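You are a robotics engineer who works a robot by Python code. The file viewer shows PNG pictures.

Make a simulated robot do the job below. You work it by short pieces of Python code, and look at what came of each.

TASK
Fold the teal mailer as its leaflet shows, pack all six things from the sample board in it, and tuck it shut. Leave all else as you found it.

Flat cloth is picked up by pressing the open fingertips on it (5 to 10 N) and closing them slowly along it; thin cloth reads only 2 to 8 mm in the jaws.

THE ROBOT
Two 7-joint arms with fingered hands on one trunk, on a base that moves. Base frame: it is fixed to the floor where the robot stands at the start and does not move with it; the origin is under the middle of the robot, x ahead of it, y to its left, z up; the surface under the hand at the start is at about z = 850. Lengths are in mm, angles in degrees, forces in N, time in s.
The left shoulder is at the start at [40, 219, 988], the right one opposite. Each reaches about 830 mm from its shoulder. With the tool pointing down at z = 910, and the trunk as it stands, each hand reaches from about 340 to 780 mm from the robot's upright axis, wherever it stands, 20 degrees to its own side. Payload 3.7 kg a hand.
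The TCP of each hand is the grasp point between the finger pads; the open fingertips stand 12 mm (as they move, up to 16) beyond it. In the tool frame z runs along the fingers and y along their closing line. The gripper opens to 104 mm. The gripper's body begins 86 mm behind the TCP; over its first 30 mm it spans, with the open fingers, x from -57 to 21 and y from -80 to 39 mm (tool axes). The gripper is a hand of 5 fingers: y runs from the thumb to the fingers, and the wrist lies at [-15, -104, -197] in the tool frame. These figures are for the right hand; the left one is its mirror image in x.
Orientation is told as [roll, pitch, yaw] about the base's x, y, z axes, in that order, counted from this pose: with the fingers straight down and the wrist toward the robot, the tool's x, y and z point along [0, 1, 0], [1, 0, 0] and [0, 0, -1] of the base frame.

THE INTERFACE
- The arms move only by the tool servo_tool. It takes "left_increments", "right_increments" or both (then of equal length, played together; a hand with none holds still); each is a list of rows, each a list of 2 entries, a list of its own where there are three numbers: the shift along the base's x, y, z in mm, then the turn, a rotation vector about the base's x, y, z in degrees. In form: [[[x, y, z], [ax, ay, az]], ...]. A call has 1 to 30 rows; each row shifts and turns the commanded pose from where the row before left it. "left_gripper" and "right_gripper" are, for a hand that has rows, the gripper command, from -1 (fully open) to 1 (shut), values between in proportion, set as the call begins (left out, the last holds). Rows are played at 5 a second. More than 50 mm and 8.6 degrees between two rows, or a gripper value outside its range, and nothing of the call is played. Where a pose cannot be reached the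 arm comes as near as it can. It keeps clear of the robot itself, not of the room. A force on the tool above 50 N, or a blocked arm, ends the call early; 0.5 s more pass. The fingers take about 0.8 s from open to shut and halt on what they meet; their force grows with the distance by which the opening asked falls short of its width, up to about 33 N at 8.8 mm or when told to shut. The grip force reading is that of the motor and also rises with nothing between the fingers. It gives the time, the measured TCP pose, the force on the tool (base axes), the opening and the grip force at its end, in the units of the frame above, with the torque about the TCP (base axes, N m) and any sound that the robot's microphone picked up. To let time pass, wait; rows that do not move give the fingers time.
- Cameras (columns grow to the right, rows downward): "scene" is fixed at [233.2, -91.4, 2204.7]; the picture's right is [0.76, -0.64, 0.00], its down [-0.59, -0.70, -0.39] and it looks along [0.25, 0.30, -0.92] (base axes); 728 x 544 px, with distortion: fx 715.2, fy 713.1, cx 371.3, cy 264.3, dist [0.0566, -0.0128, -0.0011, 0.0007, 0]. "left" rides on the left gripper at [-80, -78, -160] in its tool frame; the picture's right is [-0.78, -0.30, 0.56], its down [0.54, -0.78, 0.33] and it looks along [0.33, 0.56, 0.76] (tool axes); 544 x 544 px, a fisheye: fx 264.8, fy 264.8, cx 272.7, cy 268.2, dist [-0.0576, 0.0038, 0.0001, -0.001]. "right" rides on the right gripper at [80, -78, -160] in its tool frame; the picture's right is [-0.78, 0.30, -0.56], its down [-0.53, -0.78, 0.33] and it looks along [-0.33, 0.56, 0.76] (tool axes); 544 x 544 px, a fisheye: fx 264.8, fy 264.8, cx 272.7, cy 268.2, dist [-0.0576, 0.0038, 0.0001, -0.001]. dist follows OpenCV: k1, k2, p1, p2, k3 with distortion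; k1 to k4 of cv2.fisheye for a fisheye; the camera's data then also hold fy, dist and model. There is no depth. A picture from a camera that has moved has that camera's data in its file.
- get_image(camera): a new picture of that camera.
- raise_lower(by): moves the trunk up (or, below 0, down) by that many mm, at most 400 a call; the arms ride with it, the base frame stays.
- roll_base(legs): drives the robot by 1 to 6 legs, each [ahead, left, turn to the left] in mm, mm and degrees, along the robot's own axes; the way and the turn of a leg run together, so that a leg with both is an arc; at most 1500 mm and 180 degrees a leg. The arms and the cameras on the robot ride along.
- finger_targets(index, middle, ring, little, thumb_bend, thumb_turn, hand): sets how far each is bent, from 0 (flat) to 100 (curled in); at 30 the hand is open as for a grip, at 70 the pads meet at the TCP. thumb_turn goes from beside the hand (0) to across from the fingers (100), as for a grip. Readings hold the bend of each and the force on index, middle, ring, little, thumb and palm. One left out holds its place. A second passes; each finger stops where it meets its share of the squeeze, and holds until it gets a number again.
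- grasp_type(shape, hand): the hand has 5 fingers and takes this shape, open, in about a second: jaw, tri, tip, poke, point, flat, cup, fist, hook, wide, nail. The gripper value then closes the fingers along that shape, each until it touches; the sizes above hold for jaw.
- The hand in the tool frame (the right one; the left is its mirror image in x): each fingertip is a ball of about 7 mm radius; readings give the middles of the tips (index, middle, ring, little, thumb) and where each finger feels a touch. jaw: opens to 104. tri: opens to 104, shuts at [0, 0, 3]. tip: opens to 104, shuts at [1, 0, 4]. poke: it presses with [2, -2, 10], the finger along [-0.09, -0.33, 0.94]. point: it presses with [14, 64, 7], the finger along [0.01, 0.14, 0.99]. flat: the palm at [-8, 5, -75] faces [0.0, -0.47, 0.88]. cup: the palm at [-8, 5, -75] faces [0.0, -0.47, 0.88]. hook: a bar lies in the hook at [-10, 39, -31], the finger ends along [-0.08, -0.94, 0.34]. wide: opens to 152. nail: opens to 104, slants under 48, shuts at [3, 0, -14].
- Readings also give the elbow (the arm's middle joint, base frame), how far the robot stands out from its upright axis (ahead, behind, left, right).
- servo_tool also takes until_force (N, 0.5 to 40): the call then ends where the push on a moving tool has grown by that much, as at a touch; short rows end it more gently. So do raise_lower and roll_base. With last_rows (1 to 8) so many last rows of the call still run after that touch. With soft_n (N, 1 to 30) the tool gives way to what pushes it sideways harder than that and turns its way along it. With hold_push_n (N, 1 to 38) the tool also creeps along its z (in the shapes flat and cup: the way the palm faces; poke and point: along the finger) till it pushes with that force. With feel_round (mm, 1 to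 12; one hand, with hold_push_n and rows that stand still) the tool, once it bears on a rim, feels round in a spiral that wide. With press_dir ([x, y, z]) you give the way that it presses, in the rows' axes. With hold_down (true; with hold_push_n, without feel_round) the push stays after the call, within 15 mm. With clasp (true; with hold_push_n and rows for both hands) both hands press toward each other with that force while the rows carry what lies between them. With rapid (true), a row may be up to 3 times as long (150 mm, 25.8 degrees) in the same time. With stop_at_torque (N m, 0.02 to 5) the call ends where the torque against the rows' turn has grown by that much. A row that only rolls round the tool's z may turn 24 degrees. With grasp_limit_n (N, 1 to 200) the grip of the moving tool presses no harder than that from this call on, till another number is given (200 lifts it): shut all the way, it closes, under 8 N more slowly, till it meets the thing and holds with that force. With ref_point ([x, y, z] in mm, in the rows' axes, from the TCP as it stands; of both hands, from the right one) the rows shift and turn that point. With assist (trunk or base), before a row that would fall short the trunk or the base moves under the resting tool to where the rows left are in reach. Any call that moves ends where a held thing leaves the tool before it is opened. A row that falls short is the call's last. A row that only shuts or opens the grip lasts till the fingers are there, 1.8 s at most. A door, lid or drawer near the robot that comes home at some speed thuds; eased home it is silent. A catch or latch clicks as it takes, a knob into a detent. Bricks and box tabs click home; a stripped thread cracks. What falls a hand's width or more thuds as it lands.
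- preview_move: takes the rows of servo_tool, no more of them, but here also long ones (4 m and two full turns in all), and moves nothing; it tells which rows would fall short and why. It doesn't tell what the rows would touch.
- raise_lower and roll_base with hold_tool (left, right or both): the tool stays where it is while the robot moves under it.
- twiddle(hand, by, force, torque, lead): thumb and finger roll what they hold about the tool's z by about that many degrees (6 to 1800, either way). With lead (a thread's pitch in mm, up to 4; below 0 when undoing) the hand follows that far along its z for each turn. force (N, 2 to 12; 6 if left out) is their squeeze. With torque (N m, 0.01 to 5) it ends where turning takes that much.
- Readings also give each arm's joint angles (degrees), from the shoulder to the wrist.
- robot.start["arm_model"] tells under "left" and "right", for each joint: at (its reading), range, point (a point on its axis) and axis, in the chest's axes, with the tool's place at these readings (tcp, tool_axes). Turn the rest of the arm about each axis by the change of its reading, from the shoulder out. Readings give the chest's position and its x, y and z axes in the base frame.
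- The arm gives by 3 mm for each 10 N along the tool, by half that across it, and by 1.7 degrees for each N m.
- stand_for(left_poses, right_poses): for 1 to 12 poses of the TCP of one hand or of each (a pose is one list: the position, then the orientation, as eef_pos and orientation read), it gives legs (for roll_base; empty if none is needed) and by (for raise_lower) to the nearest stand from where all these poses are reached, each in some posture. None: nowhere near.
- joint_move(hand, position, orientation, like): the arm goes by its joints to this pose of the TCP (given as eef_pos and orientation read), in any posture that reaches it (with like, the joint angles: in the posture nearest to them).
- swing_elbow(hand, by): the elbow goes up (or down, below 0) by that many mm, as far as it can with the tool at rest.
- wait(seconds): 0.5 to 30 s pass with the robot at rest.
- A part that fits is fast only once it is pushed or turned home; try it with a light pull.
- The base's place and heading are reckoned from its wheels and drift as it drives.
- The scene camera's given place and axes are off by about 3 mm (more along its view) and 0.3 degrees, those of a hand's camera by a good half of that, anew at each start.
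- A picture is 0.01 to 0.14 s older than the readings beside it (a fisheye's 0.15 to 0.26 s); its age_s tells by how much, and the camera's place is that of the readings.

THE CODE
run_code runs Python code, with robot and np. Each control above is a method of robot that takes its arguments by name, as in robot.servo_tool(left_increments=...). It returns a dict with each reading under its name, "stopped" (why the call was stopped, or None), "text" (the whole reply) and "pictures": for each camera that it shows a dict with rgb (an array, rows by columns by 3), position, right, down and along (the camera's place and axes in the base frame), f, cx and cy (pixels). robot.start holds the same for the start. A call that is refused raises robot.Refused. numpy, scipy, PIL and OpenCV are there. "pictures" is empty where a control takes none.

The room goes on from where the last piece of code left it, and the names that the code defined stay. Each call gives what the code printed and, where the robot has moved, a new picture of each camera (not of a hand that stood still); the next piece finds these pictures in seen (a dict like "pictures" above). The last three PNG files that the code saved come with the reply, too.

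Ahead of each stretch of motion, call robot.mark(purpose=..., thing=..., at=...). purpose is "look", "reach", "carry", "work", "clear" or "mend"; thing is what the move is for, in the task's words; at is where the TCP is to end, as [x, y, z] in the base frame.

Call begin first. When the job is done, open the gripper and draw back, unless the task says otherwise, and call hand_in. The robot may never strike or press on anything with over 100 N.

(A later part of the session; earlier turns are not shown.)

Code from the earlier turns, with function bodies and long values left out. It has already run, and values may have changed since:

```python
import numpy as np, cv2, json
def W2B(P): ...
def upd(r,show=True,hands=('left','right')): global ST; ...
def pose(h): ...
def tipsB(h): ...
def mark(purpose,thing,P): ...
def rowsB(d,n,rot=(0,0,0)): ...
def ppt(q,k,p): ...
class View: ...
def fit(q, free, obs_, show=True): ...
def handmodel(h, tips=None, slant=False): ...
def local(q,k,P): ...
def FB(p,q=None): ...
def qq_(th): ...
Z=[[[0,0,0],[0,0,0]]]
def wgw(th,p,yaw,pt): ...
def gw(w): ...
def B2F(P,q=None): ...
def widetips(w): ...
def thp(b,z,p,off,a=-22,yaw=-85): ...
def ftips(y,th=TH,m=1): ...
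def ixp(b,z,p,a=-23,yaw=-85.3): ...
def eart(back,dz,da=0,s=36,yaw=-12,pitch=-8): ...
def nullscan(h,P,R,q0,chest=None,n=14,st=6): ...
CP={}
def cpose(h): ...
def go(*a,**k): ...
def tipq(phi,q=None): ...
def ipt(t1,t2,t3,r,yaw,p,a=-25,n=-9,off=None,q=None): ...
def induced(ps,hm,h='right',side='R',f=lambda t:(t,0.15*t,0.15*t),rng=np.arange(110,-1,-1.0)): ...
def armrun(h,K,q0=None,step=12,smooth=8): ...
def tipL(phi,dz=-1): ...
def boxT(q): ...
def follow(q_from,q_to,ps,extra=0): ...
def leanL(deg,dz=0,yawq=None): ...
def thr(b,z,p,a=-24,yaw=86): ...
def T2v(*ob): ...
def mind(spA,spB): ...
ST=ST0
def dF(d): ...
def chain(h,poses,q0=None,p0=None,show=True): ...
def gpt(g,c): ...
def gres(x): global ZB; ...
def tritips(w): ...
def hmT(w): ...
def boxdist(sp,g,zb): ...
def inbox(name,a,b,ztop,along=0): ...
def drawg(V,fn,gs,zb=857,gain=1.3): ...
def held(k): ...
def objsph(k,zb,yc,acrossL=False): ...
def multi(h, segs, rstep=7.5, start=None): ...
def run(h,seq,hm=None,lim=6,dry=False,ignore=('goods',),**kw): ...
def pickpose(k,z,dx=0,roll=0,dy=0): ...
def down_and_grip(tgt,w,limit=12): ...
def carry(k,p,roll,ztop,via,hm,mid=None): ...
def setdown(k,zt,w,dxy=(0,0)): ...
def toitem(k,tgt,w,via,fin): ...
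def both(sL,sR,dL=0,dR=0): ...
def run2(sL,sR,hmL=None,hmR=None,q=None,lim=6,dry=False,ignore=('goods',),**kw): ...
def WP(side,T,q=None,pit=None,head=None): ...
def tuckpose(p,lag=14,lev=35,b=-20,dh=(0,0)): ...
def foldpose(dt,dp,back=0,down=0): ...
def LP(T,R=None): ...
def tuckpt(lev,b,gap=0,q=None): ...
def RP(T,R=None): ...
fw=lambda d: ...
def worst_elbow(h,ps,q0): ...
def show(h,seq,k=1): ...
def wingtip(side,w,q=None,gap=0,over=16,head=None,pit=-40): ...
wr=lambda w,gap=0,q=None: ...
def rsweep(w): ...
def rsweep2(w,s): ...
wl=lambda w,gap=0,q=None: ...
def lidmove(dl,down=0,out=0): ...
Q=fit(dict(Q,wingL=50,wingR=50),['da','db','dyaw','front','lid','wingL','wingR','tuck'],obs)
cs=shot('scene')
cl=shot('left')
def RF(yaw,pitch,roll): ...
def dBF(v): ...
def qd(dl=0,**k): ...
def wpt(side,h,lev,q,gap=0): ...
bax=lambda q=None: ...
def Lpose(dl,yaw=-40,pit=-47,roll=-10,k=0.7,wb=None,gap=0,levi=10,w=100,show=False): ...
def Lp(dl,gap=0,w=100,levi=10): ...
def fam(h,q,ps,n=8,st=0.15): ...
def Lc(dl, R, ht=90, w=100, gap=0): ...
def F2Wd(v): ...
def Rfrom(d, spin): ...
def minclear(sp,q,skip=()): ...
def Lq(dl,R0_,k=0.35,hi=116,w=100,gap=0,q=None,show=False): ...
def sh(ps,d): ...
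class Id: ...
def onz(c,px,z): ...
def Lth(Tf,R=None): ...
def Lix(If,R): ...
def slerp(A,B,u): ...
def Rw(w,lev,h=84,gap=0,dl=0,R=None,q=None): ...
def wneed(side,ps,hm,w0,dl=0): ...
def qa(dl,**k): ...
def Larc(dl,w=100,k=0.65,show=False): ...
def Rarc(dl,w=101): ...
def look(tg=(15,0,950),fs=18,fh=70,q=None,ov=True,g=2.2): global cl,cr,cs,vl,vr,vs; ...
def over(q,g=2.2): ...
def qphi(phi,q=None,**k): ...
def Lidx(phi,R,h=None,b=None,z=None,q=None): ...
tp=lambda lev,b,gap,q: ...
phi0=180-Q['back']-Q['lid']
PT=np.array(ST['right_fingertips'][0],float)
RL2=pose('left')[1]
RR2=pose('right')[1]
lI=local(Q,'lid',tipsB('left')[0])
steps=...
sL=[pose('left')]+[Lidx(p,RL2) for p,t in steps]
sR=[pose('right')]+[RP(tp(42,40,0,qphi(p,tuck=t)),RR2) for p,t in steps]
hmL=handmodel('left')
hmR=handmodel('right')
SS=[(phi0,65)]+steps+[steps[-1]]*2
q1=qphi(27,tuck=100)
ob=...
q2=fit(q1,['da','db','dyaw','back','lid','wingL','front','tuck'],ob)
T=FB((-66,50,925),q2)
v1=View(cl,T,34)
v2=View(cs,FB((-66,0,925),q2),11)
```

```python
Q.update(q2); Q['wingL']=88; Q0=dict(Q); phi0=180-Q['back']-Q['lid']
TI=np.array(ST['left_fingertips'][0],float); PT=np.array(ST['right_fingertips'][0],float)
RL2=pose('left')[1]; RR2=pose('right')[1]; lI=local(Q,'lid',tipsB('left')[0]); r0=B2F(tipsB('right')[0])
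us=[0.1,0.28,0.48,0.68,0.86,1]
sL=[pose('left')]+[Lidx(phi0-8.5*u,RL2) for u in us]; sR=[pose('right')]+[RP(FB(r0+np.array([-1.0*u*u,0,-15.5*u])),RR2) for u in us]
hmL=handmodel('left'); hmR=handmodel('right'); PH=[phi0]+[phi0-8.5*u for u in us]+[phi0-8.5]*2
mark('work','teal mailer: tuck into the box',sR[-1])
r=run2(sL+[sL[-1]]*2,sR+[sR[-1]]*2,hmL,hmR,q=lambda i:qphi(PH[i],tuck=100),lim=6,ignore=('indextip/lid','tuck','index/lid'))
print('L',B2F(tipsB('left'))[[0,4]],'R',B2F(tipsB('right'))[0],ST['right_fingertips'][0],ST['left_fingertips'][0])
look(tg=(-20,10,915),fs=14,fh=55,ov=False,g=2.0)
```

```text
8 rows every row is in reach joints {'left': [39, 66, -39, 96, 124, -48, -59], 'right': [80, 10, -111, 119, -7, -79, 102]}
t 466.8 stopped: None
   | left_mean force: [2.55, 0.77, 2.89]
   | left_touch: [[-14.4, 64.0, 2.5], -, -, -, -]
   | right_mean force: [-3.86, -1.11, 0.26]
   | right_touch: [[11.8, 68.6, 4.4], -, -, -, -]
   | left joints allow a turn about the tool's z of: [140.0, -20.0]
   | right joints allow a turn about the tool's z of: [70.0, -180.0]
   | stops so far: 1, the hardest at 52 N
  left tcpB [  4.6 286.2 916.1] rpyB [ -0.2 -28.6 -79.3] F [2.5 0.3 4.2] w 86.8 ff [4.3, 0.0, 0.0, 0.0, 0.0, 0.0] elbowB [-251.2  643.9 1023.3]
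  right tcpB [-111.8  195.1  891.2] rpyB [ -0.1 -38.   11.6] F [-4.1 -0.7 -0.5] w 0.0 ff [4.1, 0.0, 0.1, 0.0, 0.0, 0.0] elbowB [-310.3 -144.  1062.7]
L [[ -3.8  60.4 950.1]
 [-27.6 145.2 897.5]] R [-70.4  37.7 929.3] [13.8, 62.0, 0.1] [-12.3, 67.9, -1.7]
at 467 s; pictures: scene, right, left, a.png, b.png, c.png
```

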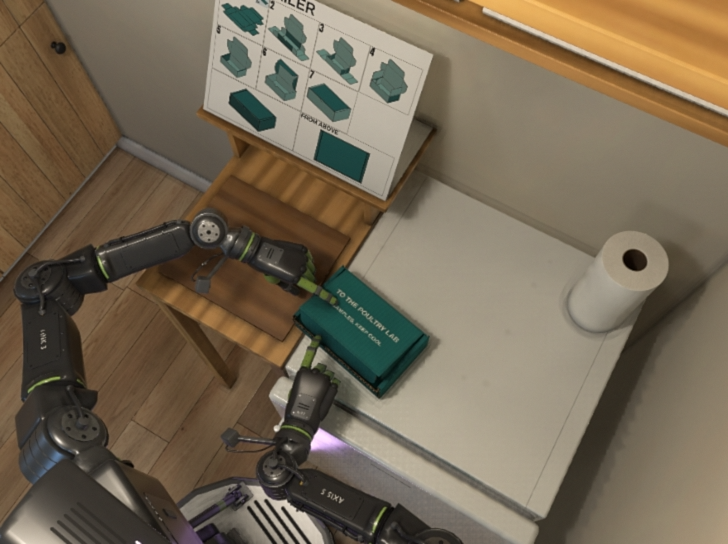

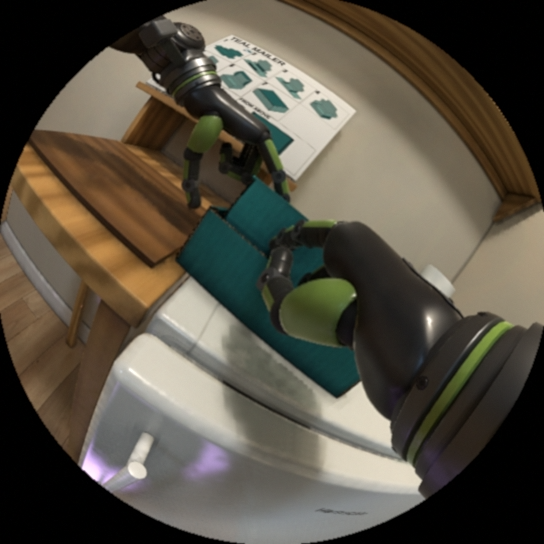

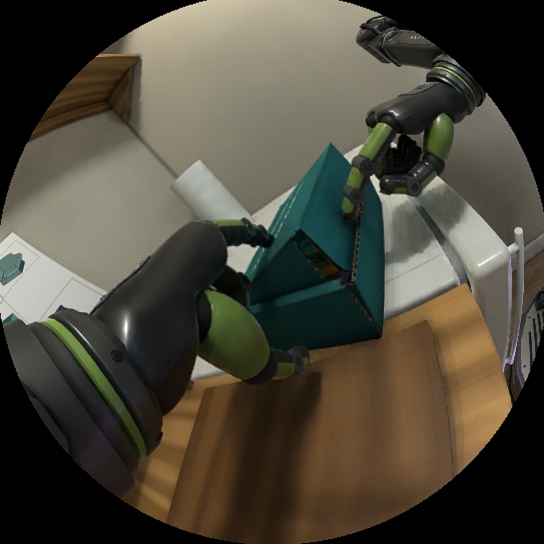

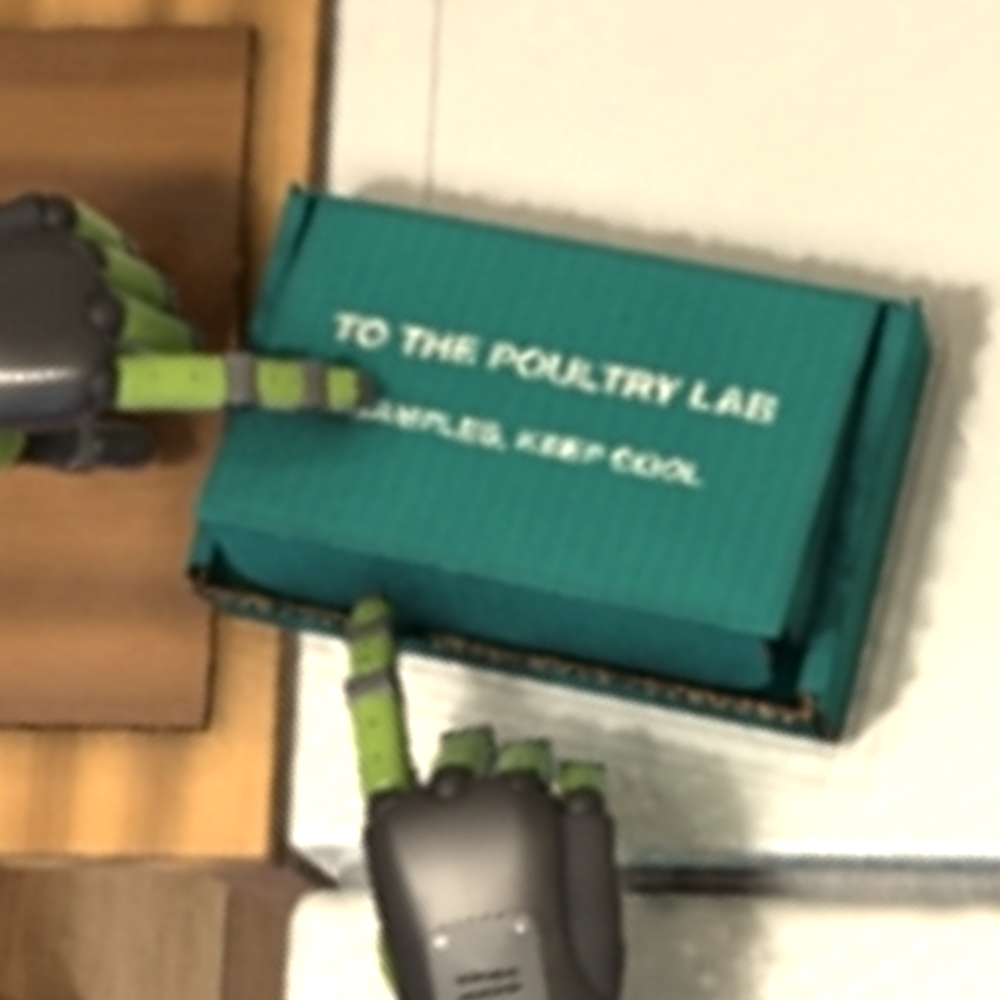

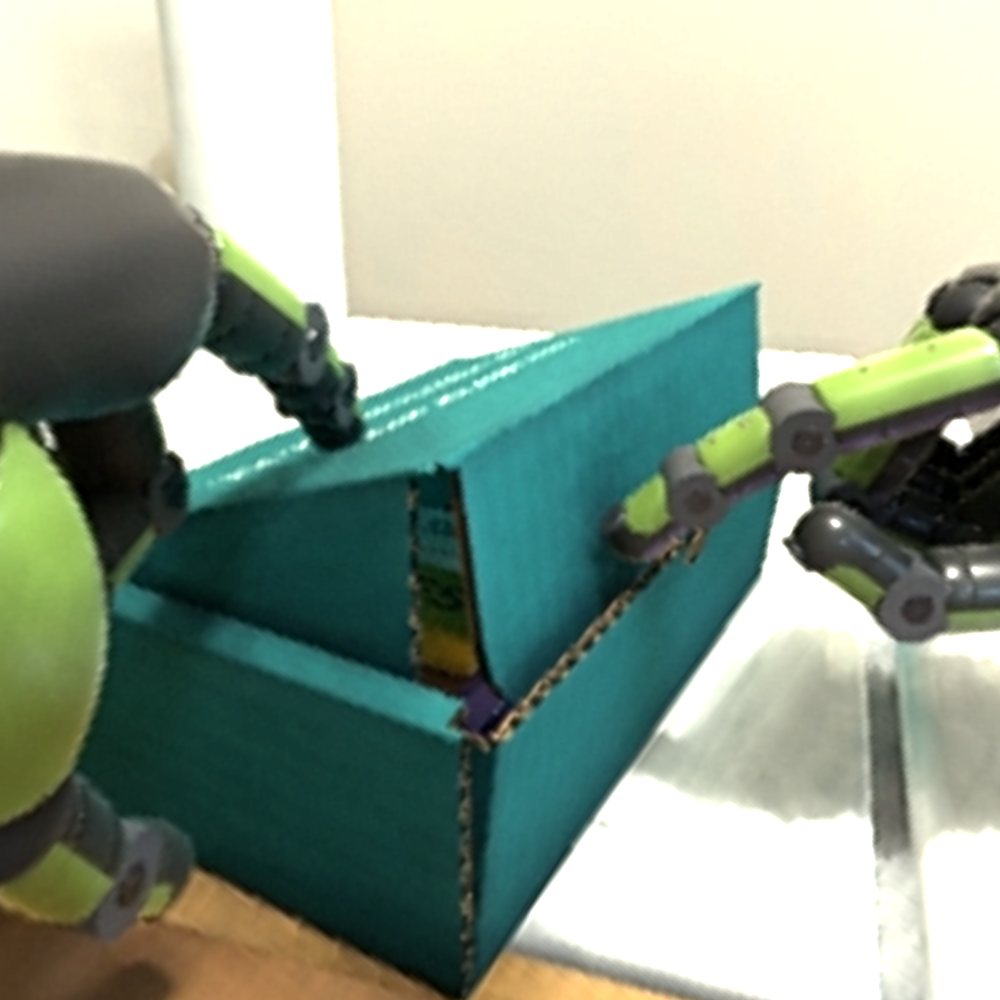

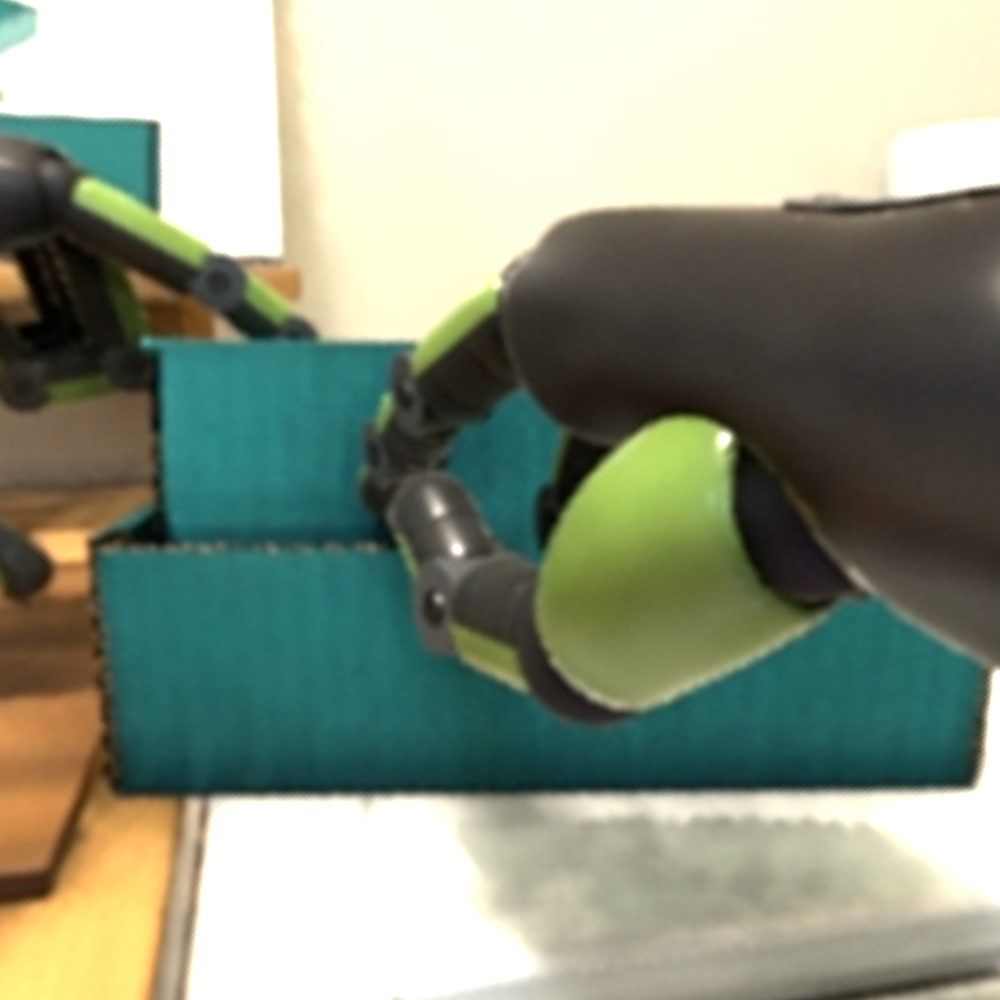

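```python
TI=np.array(ST['left_fingertips'][0],float); RL2=pose('left')[1]; RR2=pose('right')[1]; i0=B2F(tipsB('left')[0]); r0=B2F(tipsB('right')[0])
phi0=np.degrees(np.arcsin((i0[2]-915.9-6.7*0.95)/82.3)); print(phi0, local(qphi(phi0),'lid',tipsB('left')[0]))
lI=local(qphi(phi0),'lid',tipsB('left')[0]); RL3=RF(-66,-20,0)
us=[0,0.05,0.17,0.33,0.5,0.67,0.83,0.94,1]
sL=[pose('left')]+[Lidx(phi0+(2-phi0)*u,slerp(RL2,RL3,u)) for u in us]; PH=[phi0]+[phi0+(2-phi0)*u for u in us]+[2]*10
sR=multi('right',[([RP(FB(r0+[-9,0,5]),RR2)],7,False),([RP(FB(r0+[-22,-3,35]),RR2),RP(FB((-92,5,1030)),RR2)],20,True)],start=pose('right'))
a,b=both(sL,sR); hmL=handmodel('left'); hmR=handmodel('right')
print(B2F(W2B(a[-1][0]+a[-1][1]@TI)),B2F(W2B(a[-1][0]+a[-1][1]@np.array(ST['left_fingertips'][4]))))
run2(a,b,hmL,hmR,q=lambda i:qphi(PH[i],tuck=92),lim=12,ignore=('indextip/lid','index/lid'),dry=True); show('right',b,3)
```

```text
19.792826205247348 [216.1  60.4  -6.6]
[-10.6  60.4 925.4] [-38.3 151.2 886.5]
1 right index/tuck:6 indextip/front:8 indextip/tuck:1
2 right index/tuck:12 indextip/front:11 indextip/tuck:7
9 left middle/sideL:11 middle/ridgeL:11
9 rows every row is in reach joints {'left': [44, 68, -44, 99, 114, -50, -49], 'right': [92, 17, -100, 133, 9, -83, 97]}
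0 [  81   10 -111  119   -7  -79  102] E [-308. -142. 1063.] W [-308.  140.  982.] worst b -152
3 [  82   10 -109  123   -4  -83  101] E [-306. -143. 1072.] W [-324.  142. 1002.] worst b -152
6 [  87   13 -105  129    3  -84   99] E [-311. -159. 1100.] W [-333.  129. 1046.] worst b -164
9 [  92   17 -100  133    9  -83   97] E [-322. -177. 1127.] W [-337.  113. 1083.] worst b -181
at 467 s; pictures: scene
```

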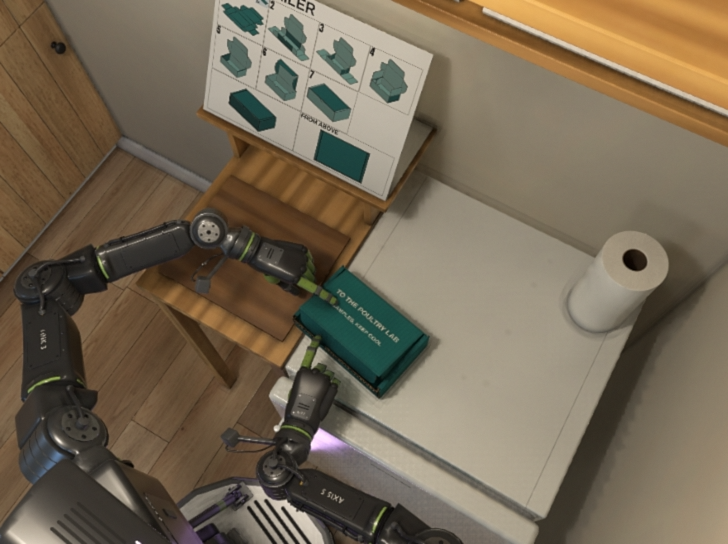

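```python
mark('work','teal mailer: press the lid shut',a[-1])
r=run2(a+[a[-1]]*2,b+[b[-1]]*2,hmL,hmR,q=lambda i:qphi(PH[i],tuck=92),lim=0,ignore=('indextip/lid','index/lid','tuck'))
print('L',B2F(tipsB('left'))[[0,4]],'R',B2F(tipsB('right'))[0],ST['left_fingertips'][0])
look(tg=(-10,10,905),fs=14,fh=62,q=qphi(2,tuck=90,wingL=90,wingR=90),g=2.0)
```

```text
11 rows every row is in reach joints {'left': [44, 68, -44, 99, 114, -50, -49], 'right': [92, 17, -100, 133, 9, -83, 97]}
t 469.1 stopped: None
   | left_mean force: [1.12, 0.06, 3.53]
   | left_touch: [[-13.0, 66.2, 3.5], -, -, -, -]
   | right_mean force: [0.16, -0.1, -0.2]
   | left joints allow a turn about the tool's z of: [150.0, -180.0]
   | right joints allow a turn about the tool's z of: [70.0, -170.0]
   | stops so far: 1, the hardest at 52 N
  left tcpB [ -4.3 291.7 901. ] rpyB [  0.  -20.1 -78.6] F [2.3 0.3 2.8] w 87.0 ff [3.7, 0.1, 0.1, 0.0, 0.1, 0.1] elbowB [-249.2  646.5 1036.2]
  right tcpB [-138.8  169.   990.2] rpyB [  0.  -37.7  11.4] F [-0.5  0.2  0.8] w 96.0 ff [0.1, 0.1, 0.0, 0.0, 0.0, 0.0] elbowB [-322.7 -176.2 1123.9]
L [[-12.7  60.8 926.6]
 [-38.9 150.7 886.8]] R [ -90.4    6.3 1028.6] [-13.3, 66.9, -2.8]
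at 469 s; pictures: scene, right, left, a.png, b.png, c.png
```

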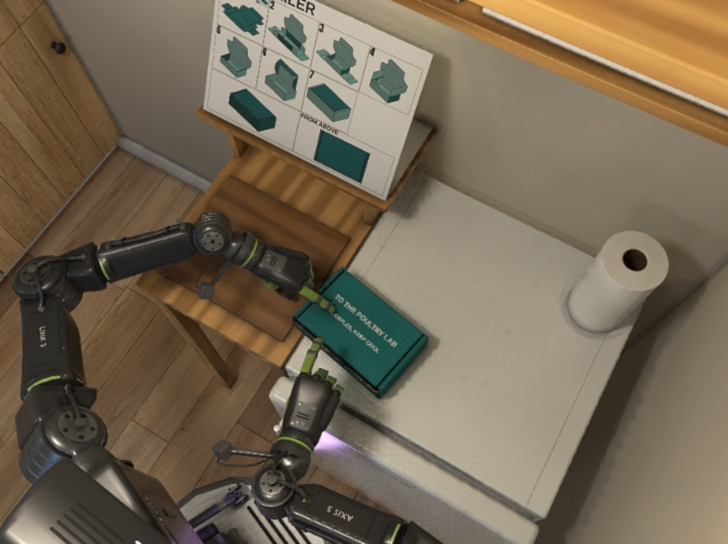

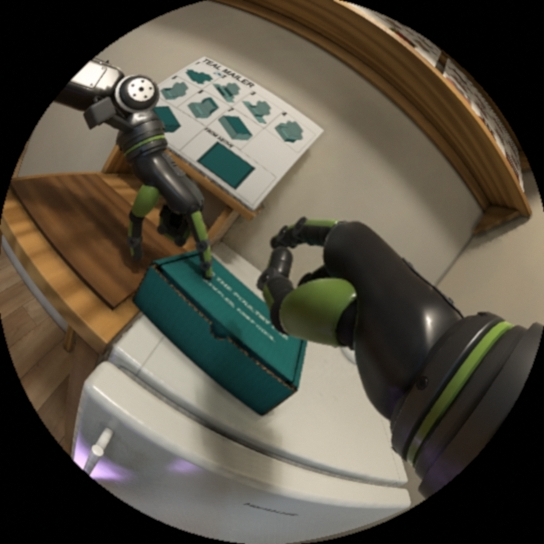

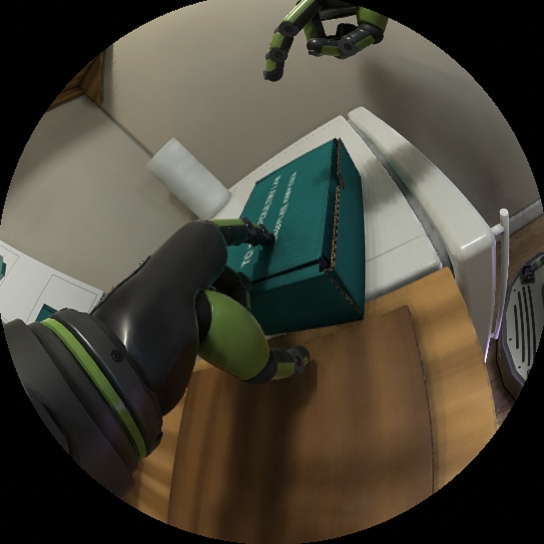

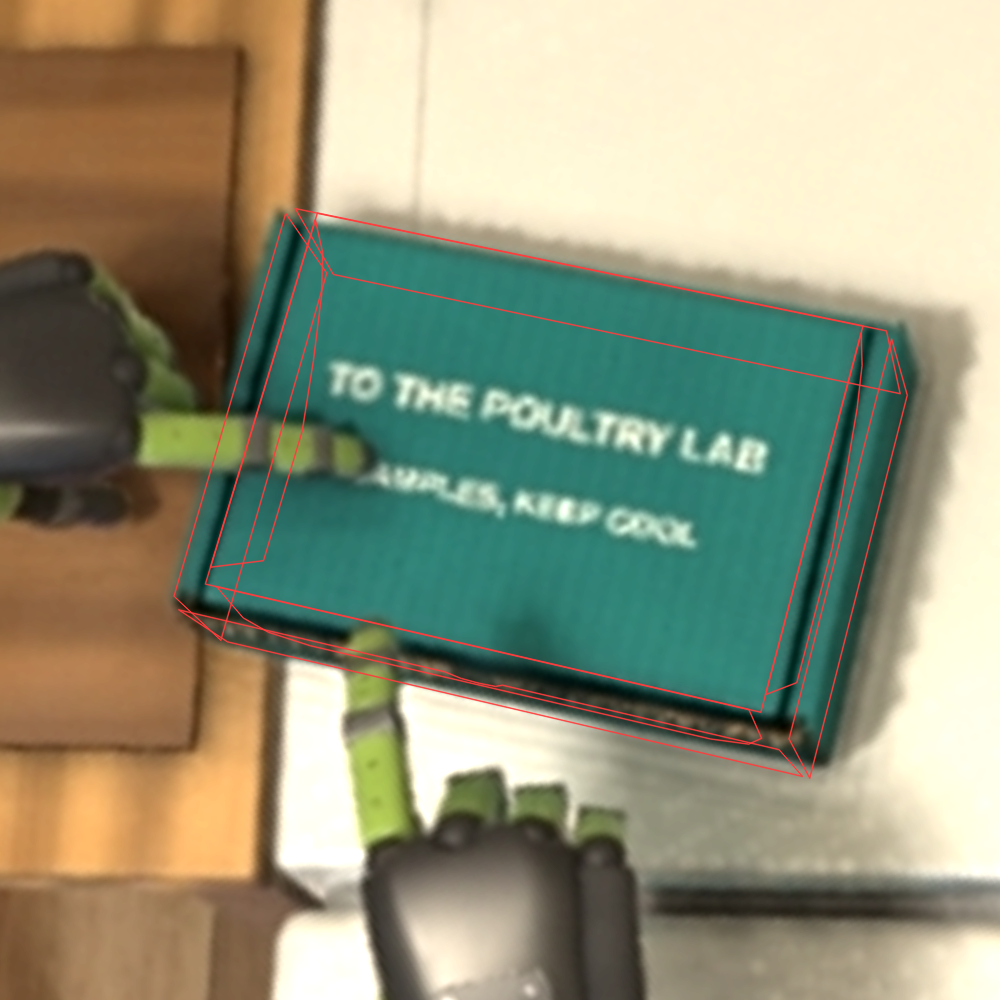

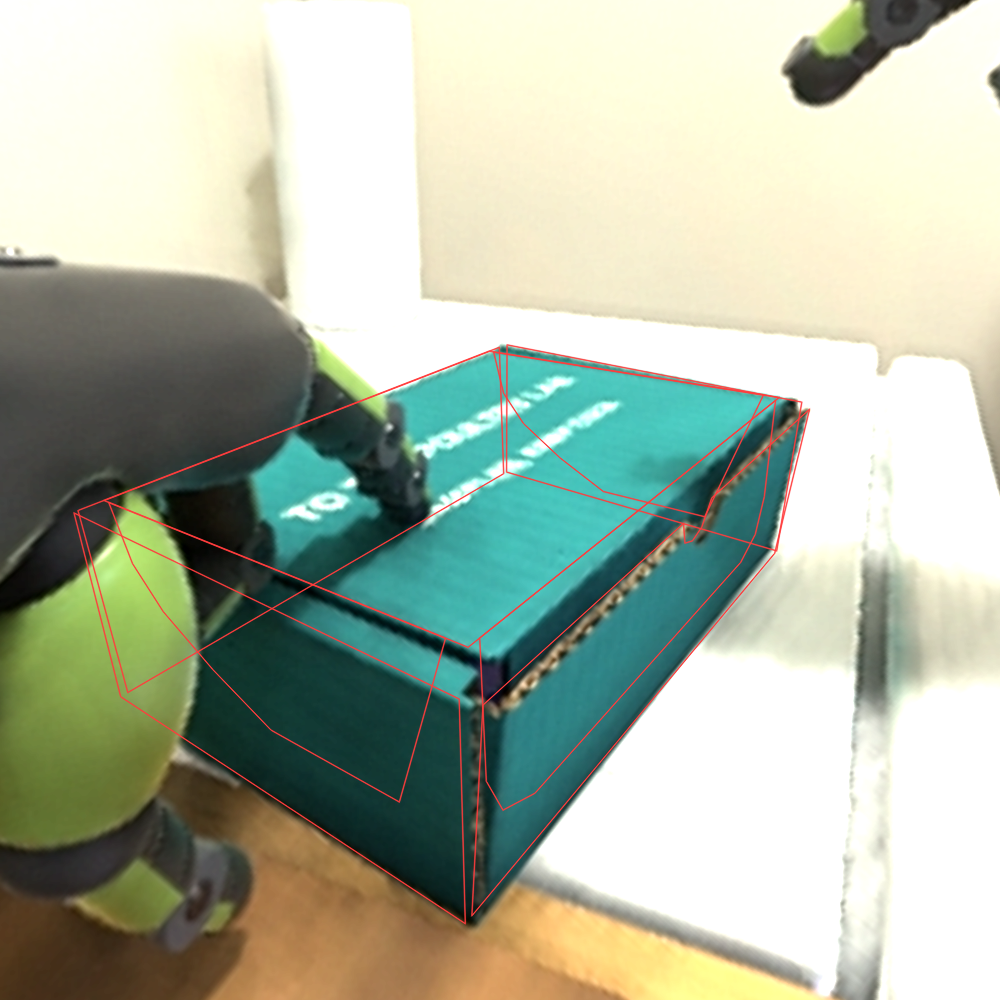

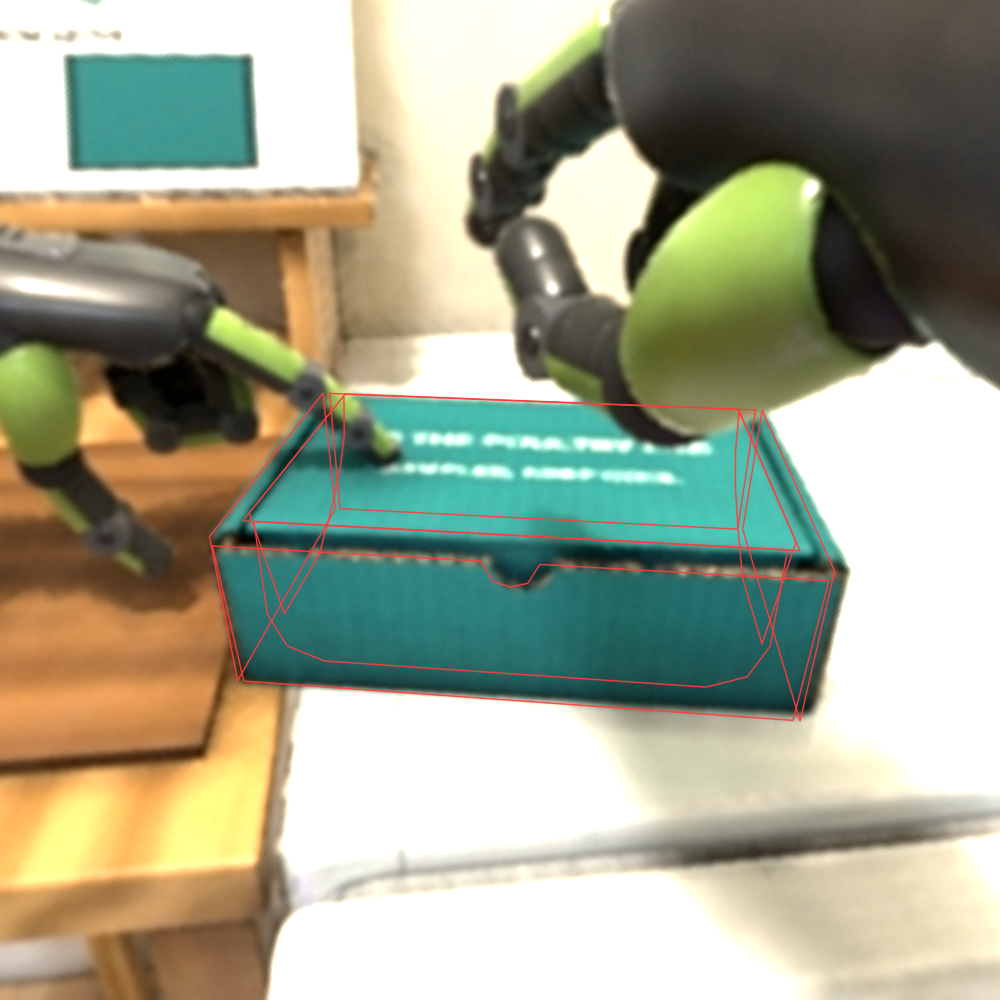

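```python
P=pose('left')[0]; mark('work','teal mailer: press the lid home',P+[0,0,-6])
r=upd(robot.servo_tool(left_increments=rowsB((0,0,-10),7),until_force=5.5),hands=('left',)); CP.clear()
print('L',B2F(tipsB('left'))[[0,4]],ST['left_fingertips'][0])
r=upd(robot.wait(seconds=6),hands=('left',))
print('L',B2F(tipsB('left'))[[0,4]],ST['left_fingertips'][0])
look(tg=(-10,10,905),fs=14,fh=62,ov=False,g=2.0)
```

```text
t 471.3 stopped: stopped in row 7 (left hand): the force on the tool changed by as much as was asked; the commanded pose now lies on the row's line, as far along as the tool got
   | left_touch: [[-14.5, 66.2, 3.7], -, -, -, -]
   | left joints allow a turn about the tool's z of: [150.0, -180.0]
   | stops so far: 1, the hardest at 52 N
   | stopped in row 7 (left hand): the force on the tool changed by as much as was asked; the commanded pose now lies on the row's line, as far along as the tool got
  left tcpB [ -3.2 291.3 895.5] rpyB [  0.1 -20.6 -79. ] F [0.6 0.1 3.1] w 87.7 ff [3.3, 0.0, 0.0, 0.1, 0.0, 0.0] elbowB [-249.8  643.  1035.3]
L [[-12.2  59.8 921.9]
 [-37.4 150.6 881. ]] [-13.9, 67.8, -2.7]
t 477.3 stopped: None
   | left_mean force: [0.3, 0.34, 3.4]
   | left_touch: [[-13.6, 66.0, 3.2], -, -, -, -]
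   | right_mean force: [-0.05, -0.12, 0.09]
   | stops so far: 1, the hardest at 52 N
  left tcpB [ -3.8 291.1 895.7] rpyB [  0.3 -20.4 -78.9] F [0.4 0.4 2.7] w 87.4 ff [3.5, 0.1, 0.1, 0.1, 0.0, 0.0] elbowB [-248.6  645.3 1034.1]
L [[-12.6  59.3 921.8]
 [-38.  150.2 881.3]] [-13.9, 67.8, -2.7]
at 477 s; pictures: scene, left, a.png, b.png, c.png
```

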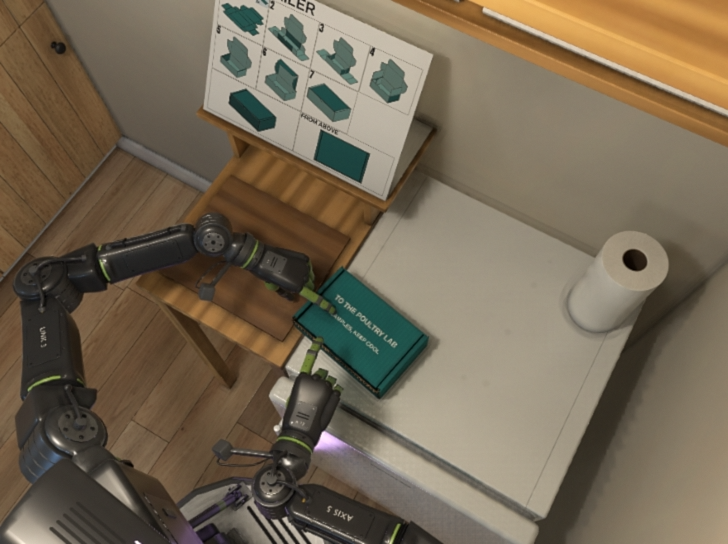

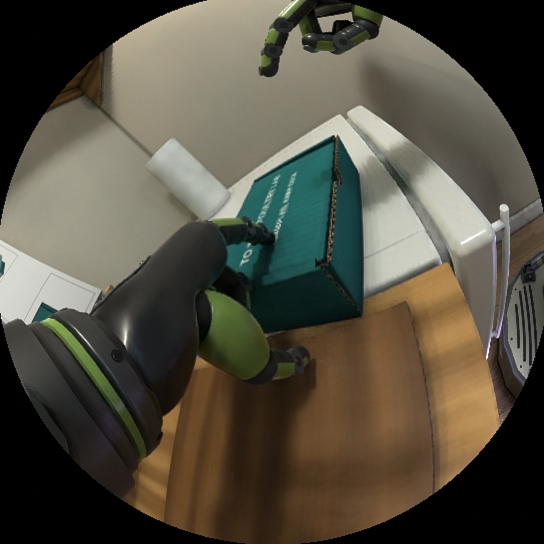

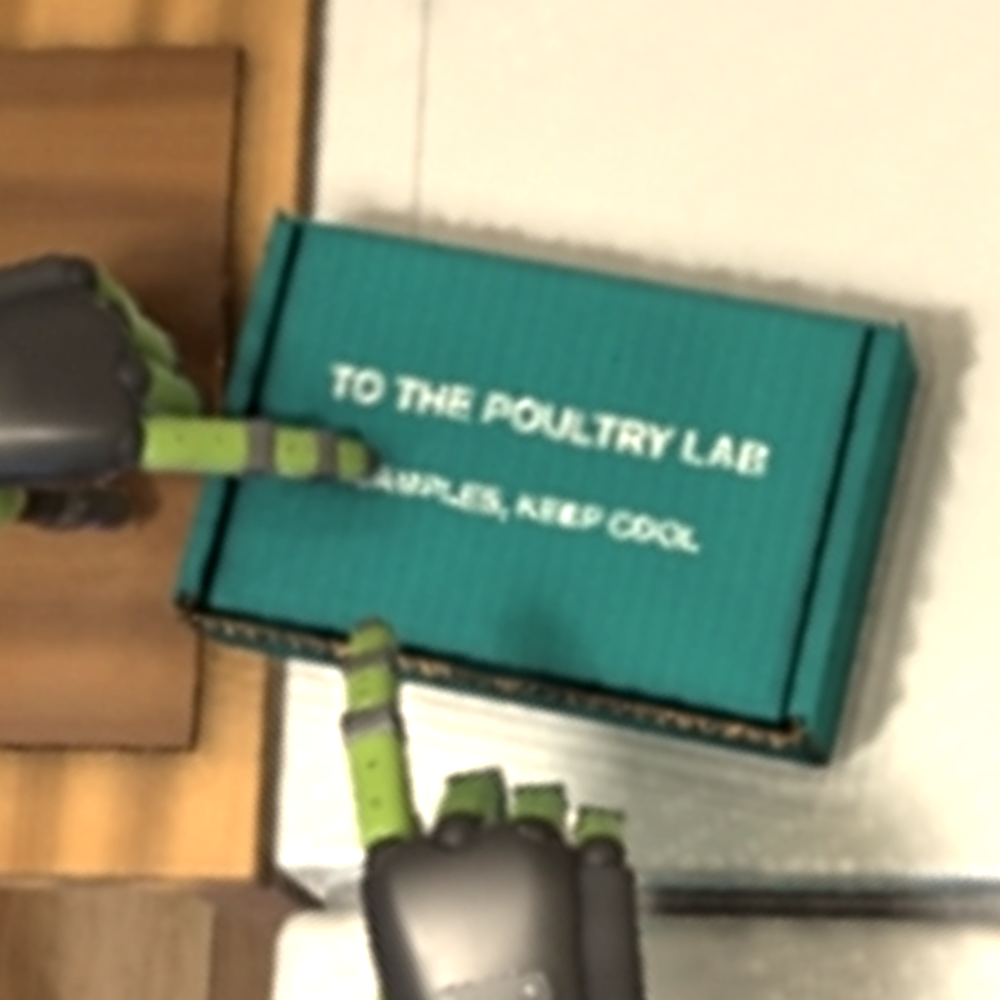

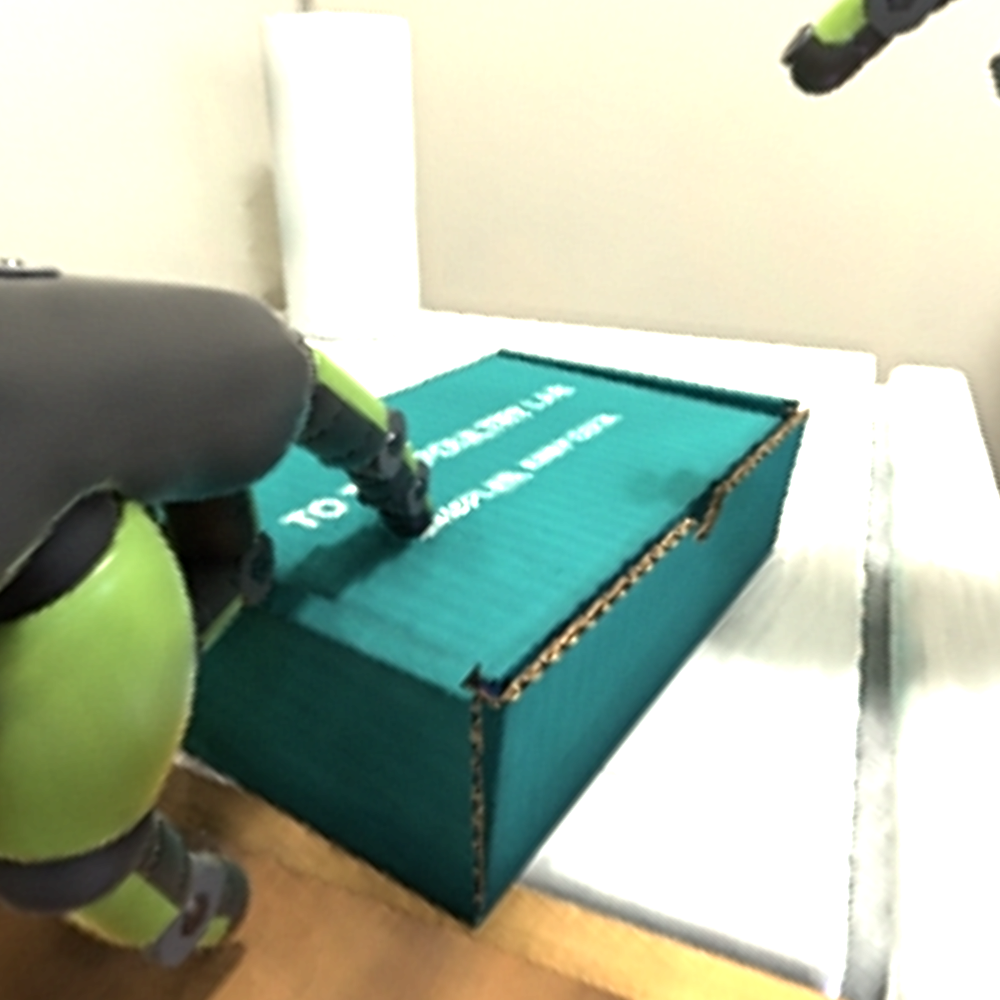

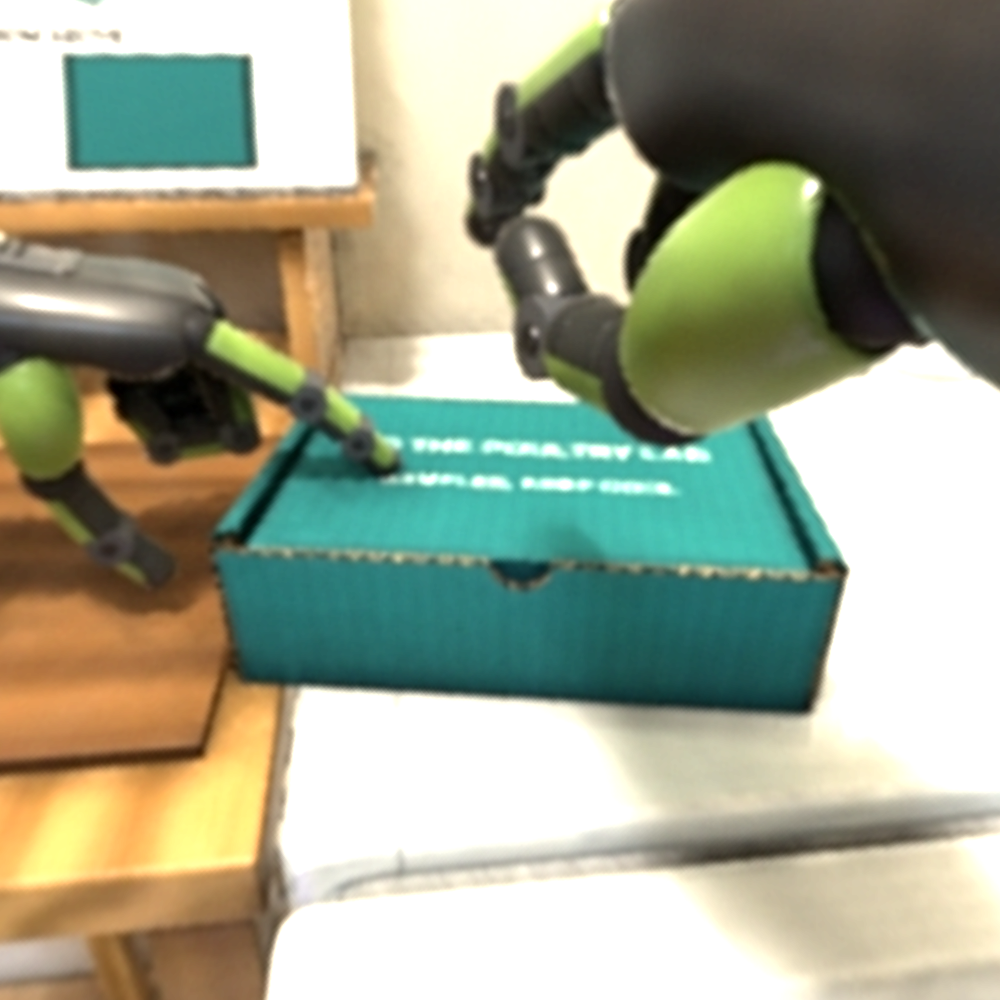

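```python
P=pose('left')[0]; mark('clear','teal mailer: let go of the lid',P+[0,0,20])
r=upd(robot.servo_tool(left_increments=rowsB((0,0,6),4)+rowsB((0,0,14),4)+Z*4),hands=('left',)); CP.clear()
print('L',B2F(tipsB('left'))[[0,4]],ST['left_fingertips'][0])
look(tg=(-10,10,905),fs=14,fh=62,ov=False,g=2.0)
```

```text
t 479.8 stopped: None
   | left_mean force: [0.08, 0.14, 0.01]
   | right_mean force: [0.01, -0.19, 0.25]
   | left joints allow a turn about the tool's z of: [150.0, -180.0]
   | stops so far: 1, the hardest at 52 N
  left tcpB [ -3.4 292.  912.9] rpyB [  0.4 -19.5 -78.8] F [1.1 0.7 0.2] w 83.0 ff [0.0, 0.1, 0.1, 0.0, 0.1, 0.0] elbowB [-247.3  645.8 1041.7]
L [[-13.7  63.6 933.9]
 [-37.9 151.4 899. ]] [-13.9, 62.7, -0.2]
at 480 s; pictures: scene, left, a.png, b.png, c.png
```

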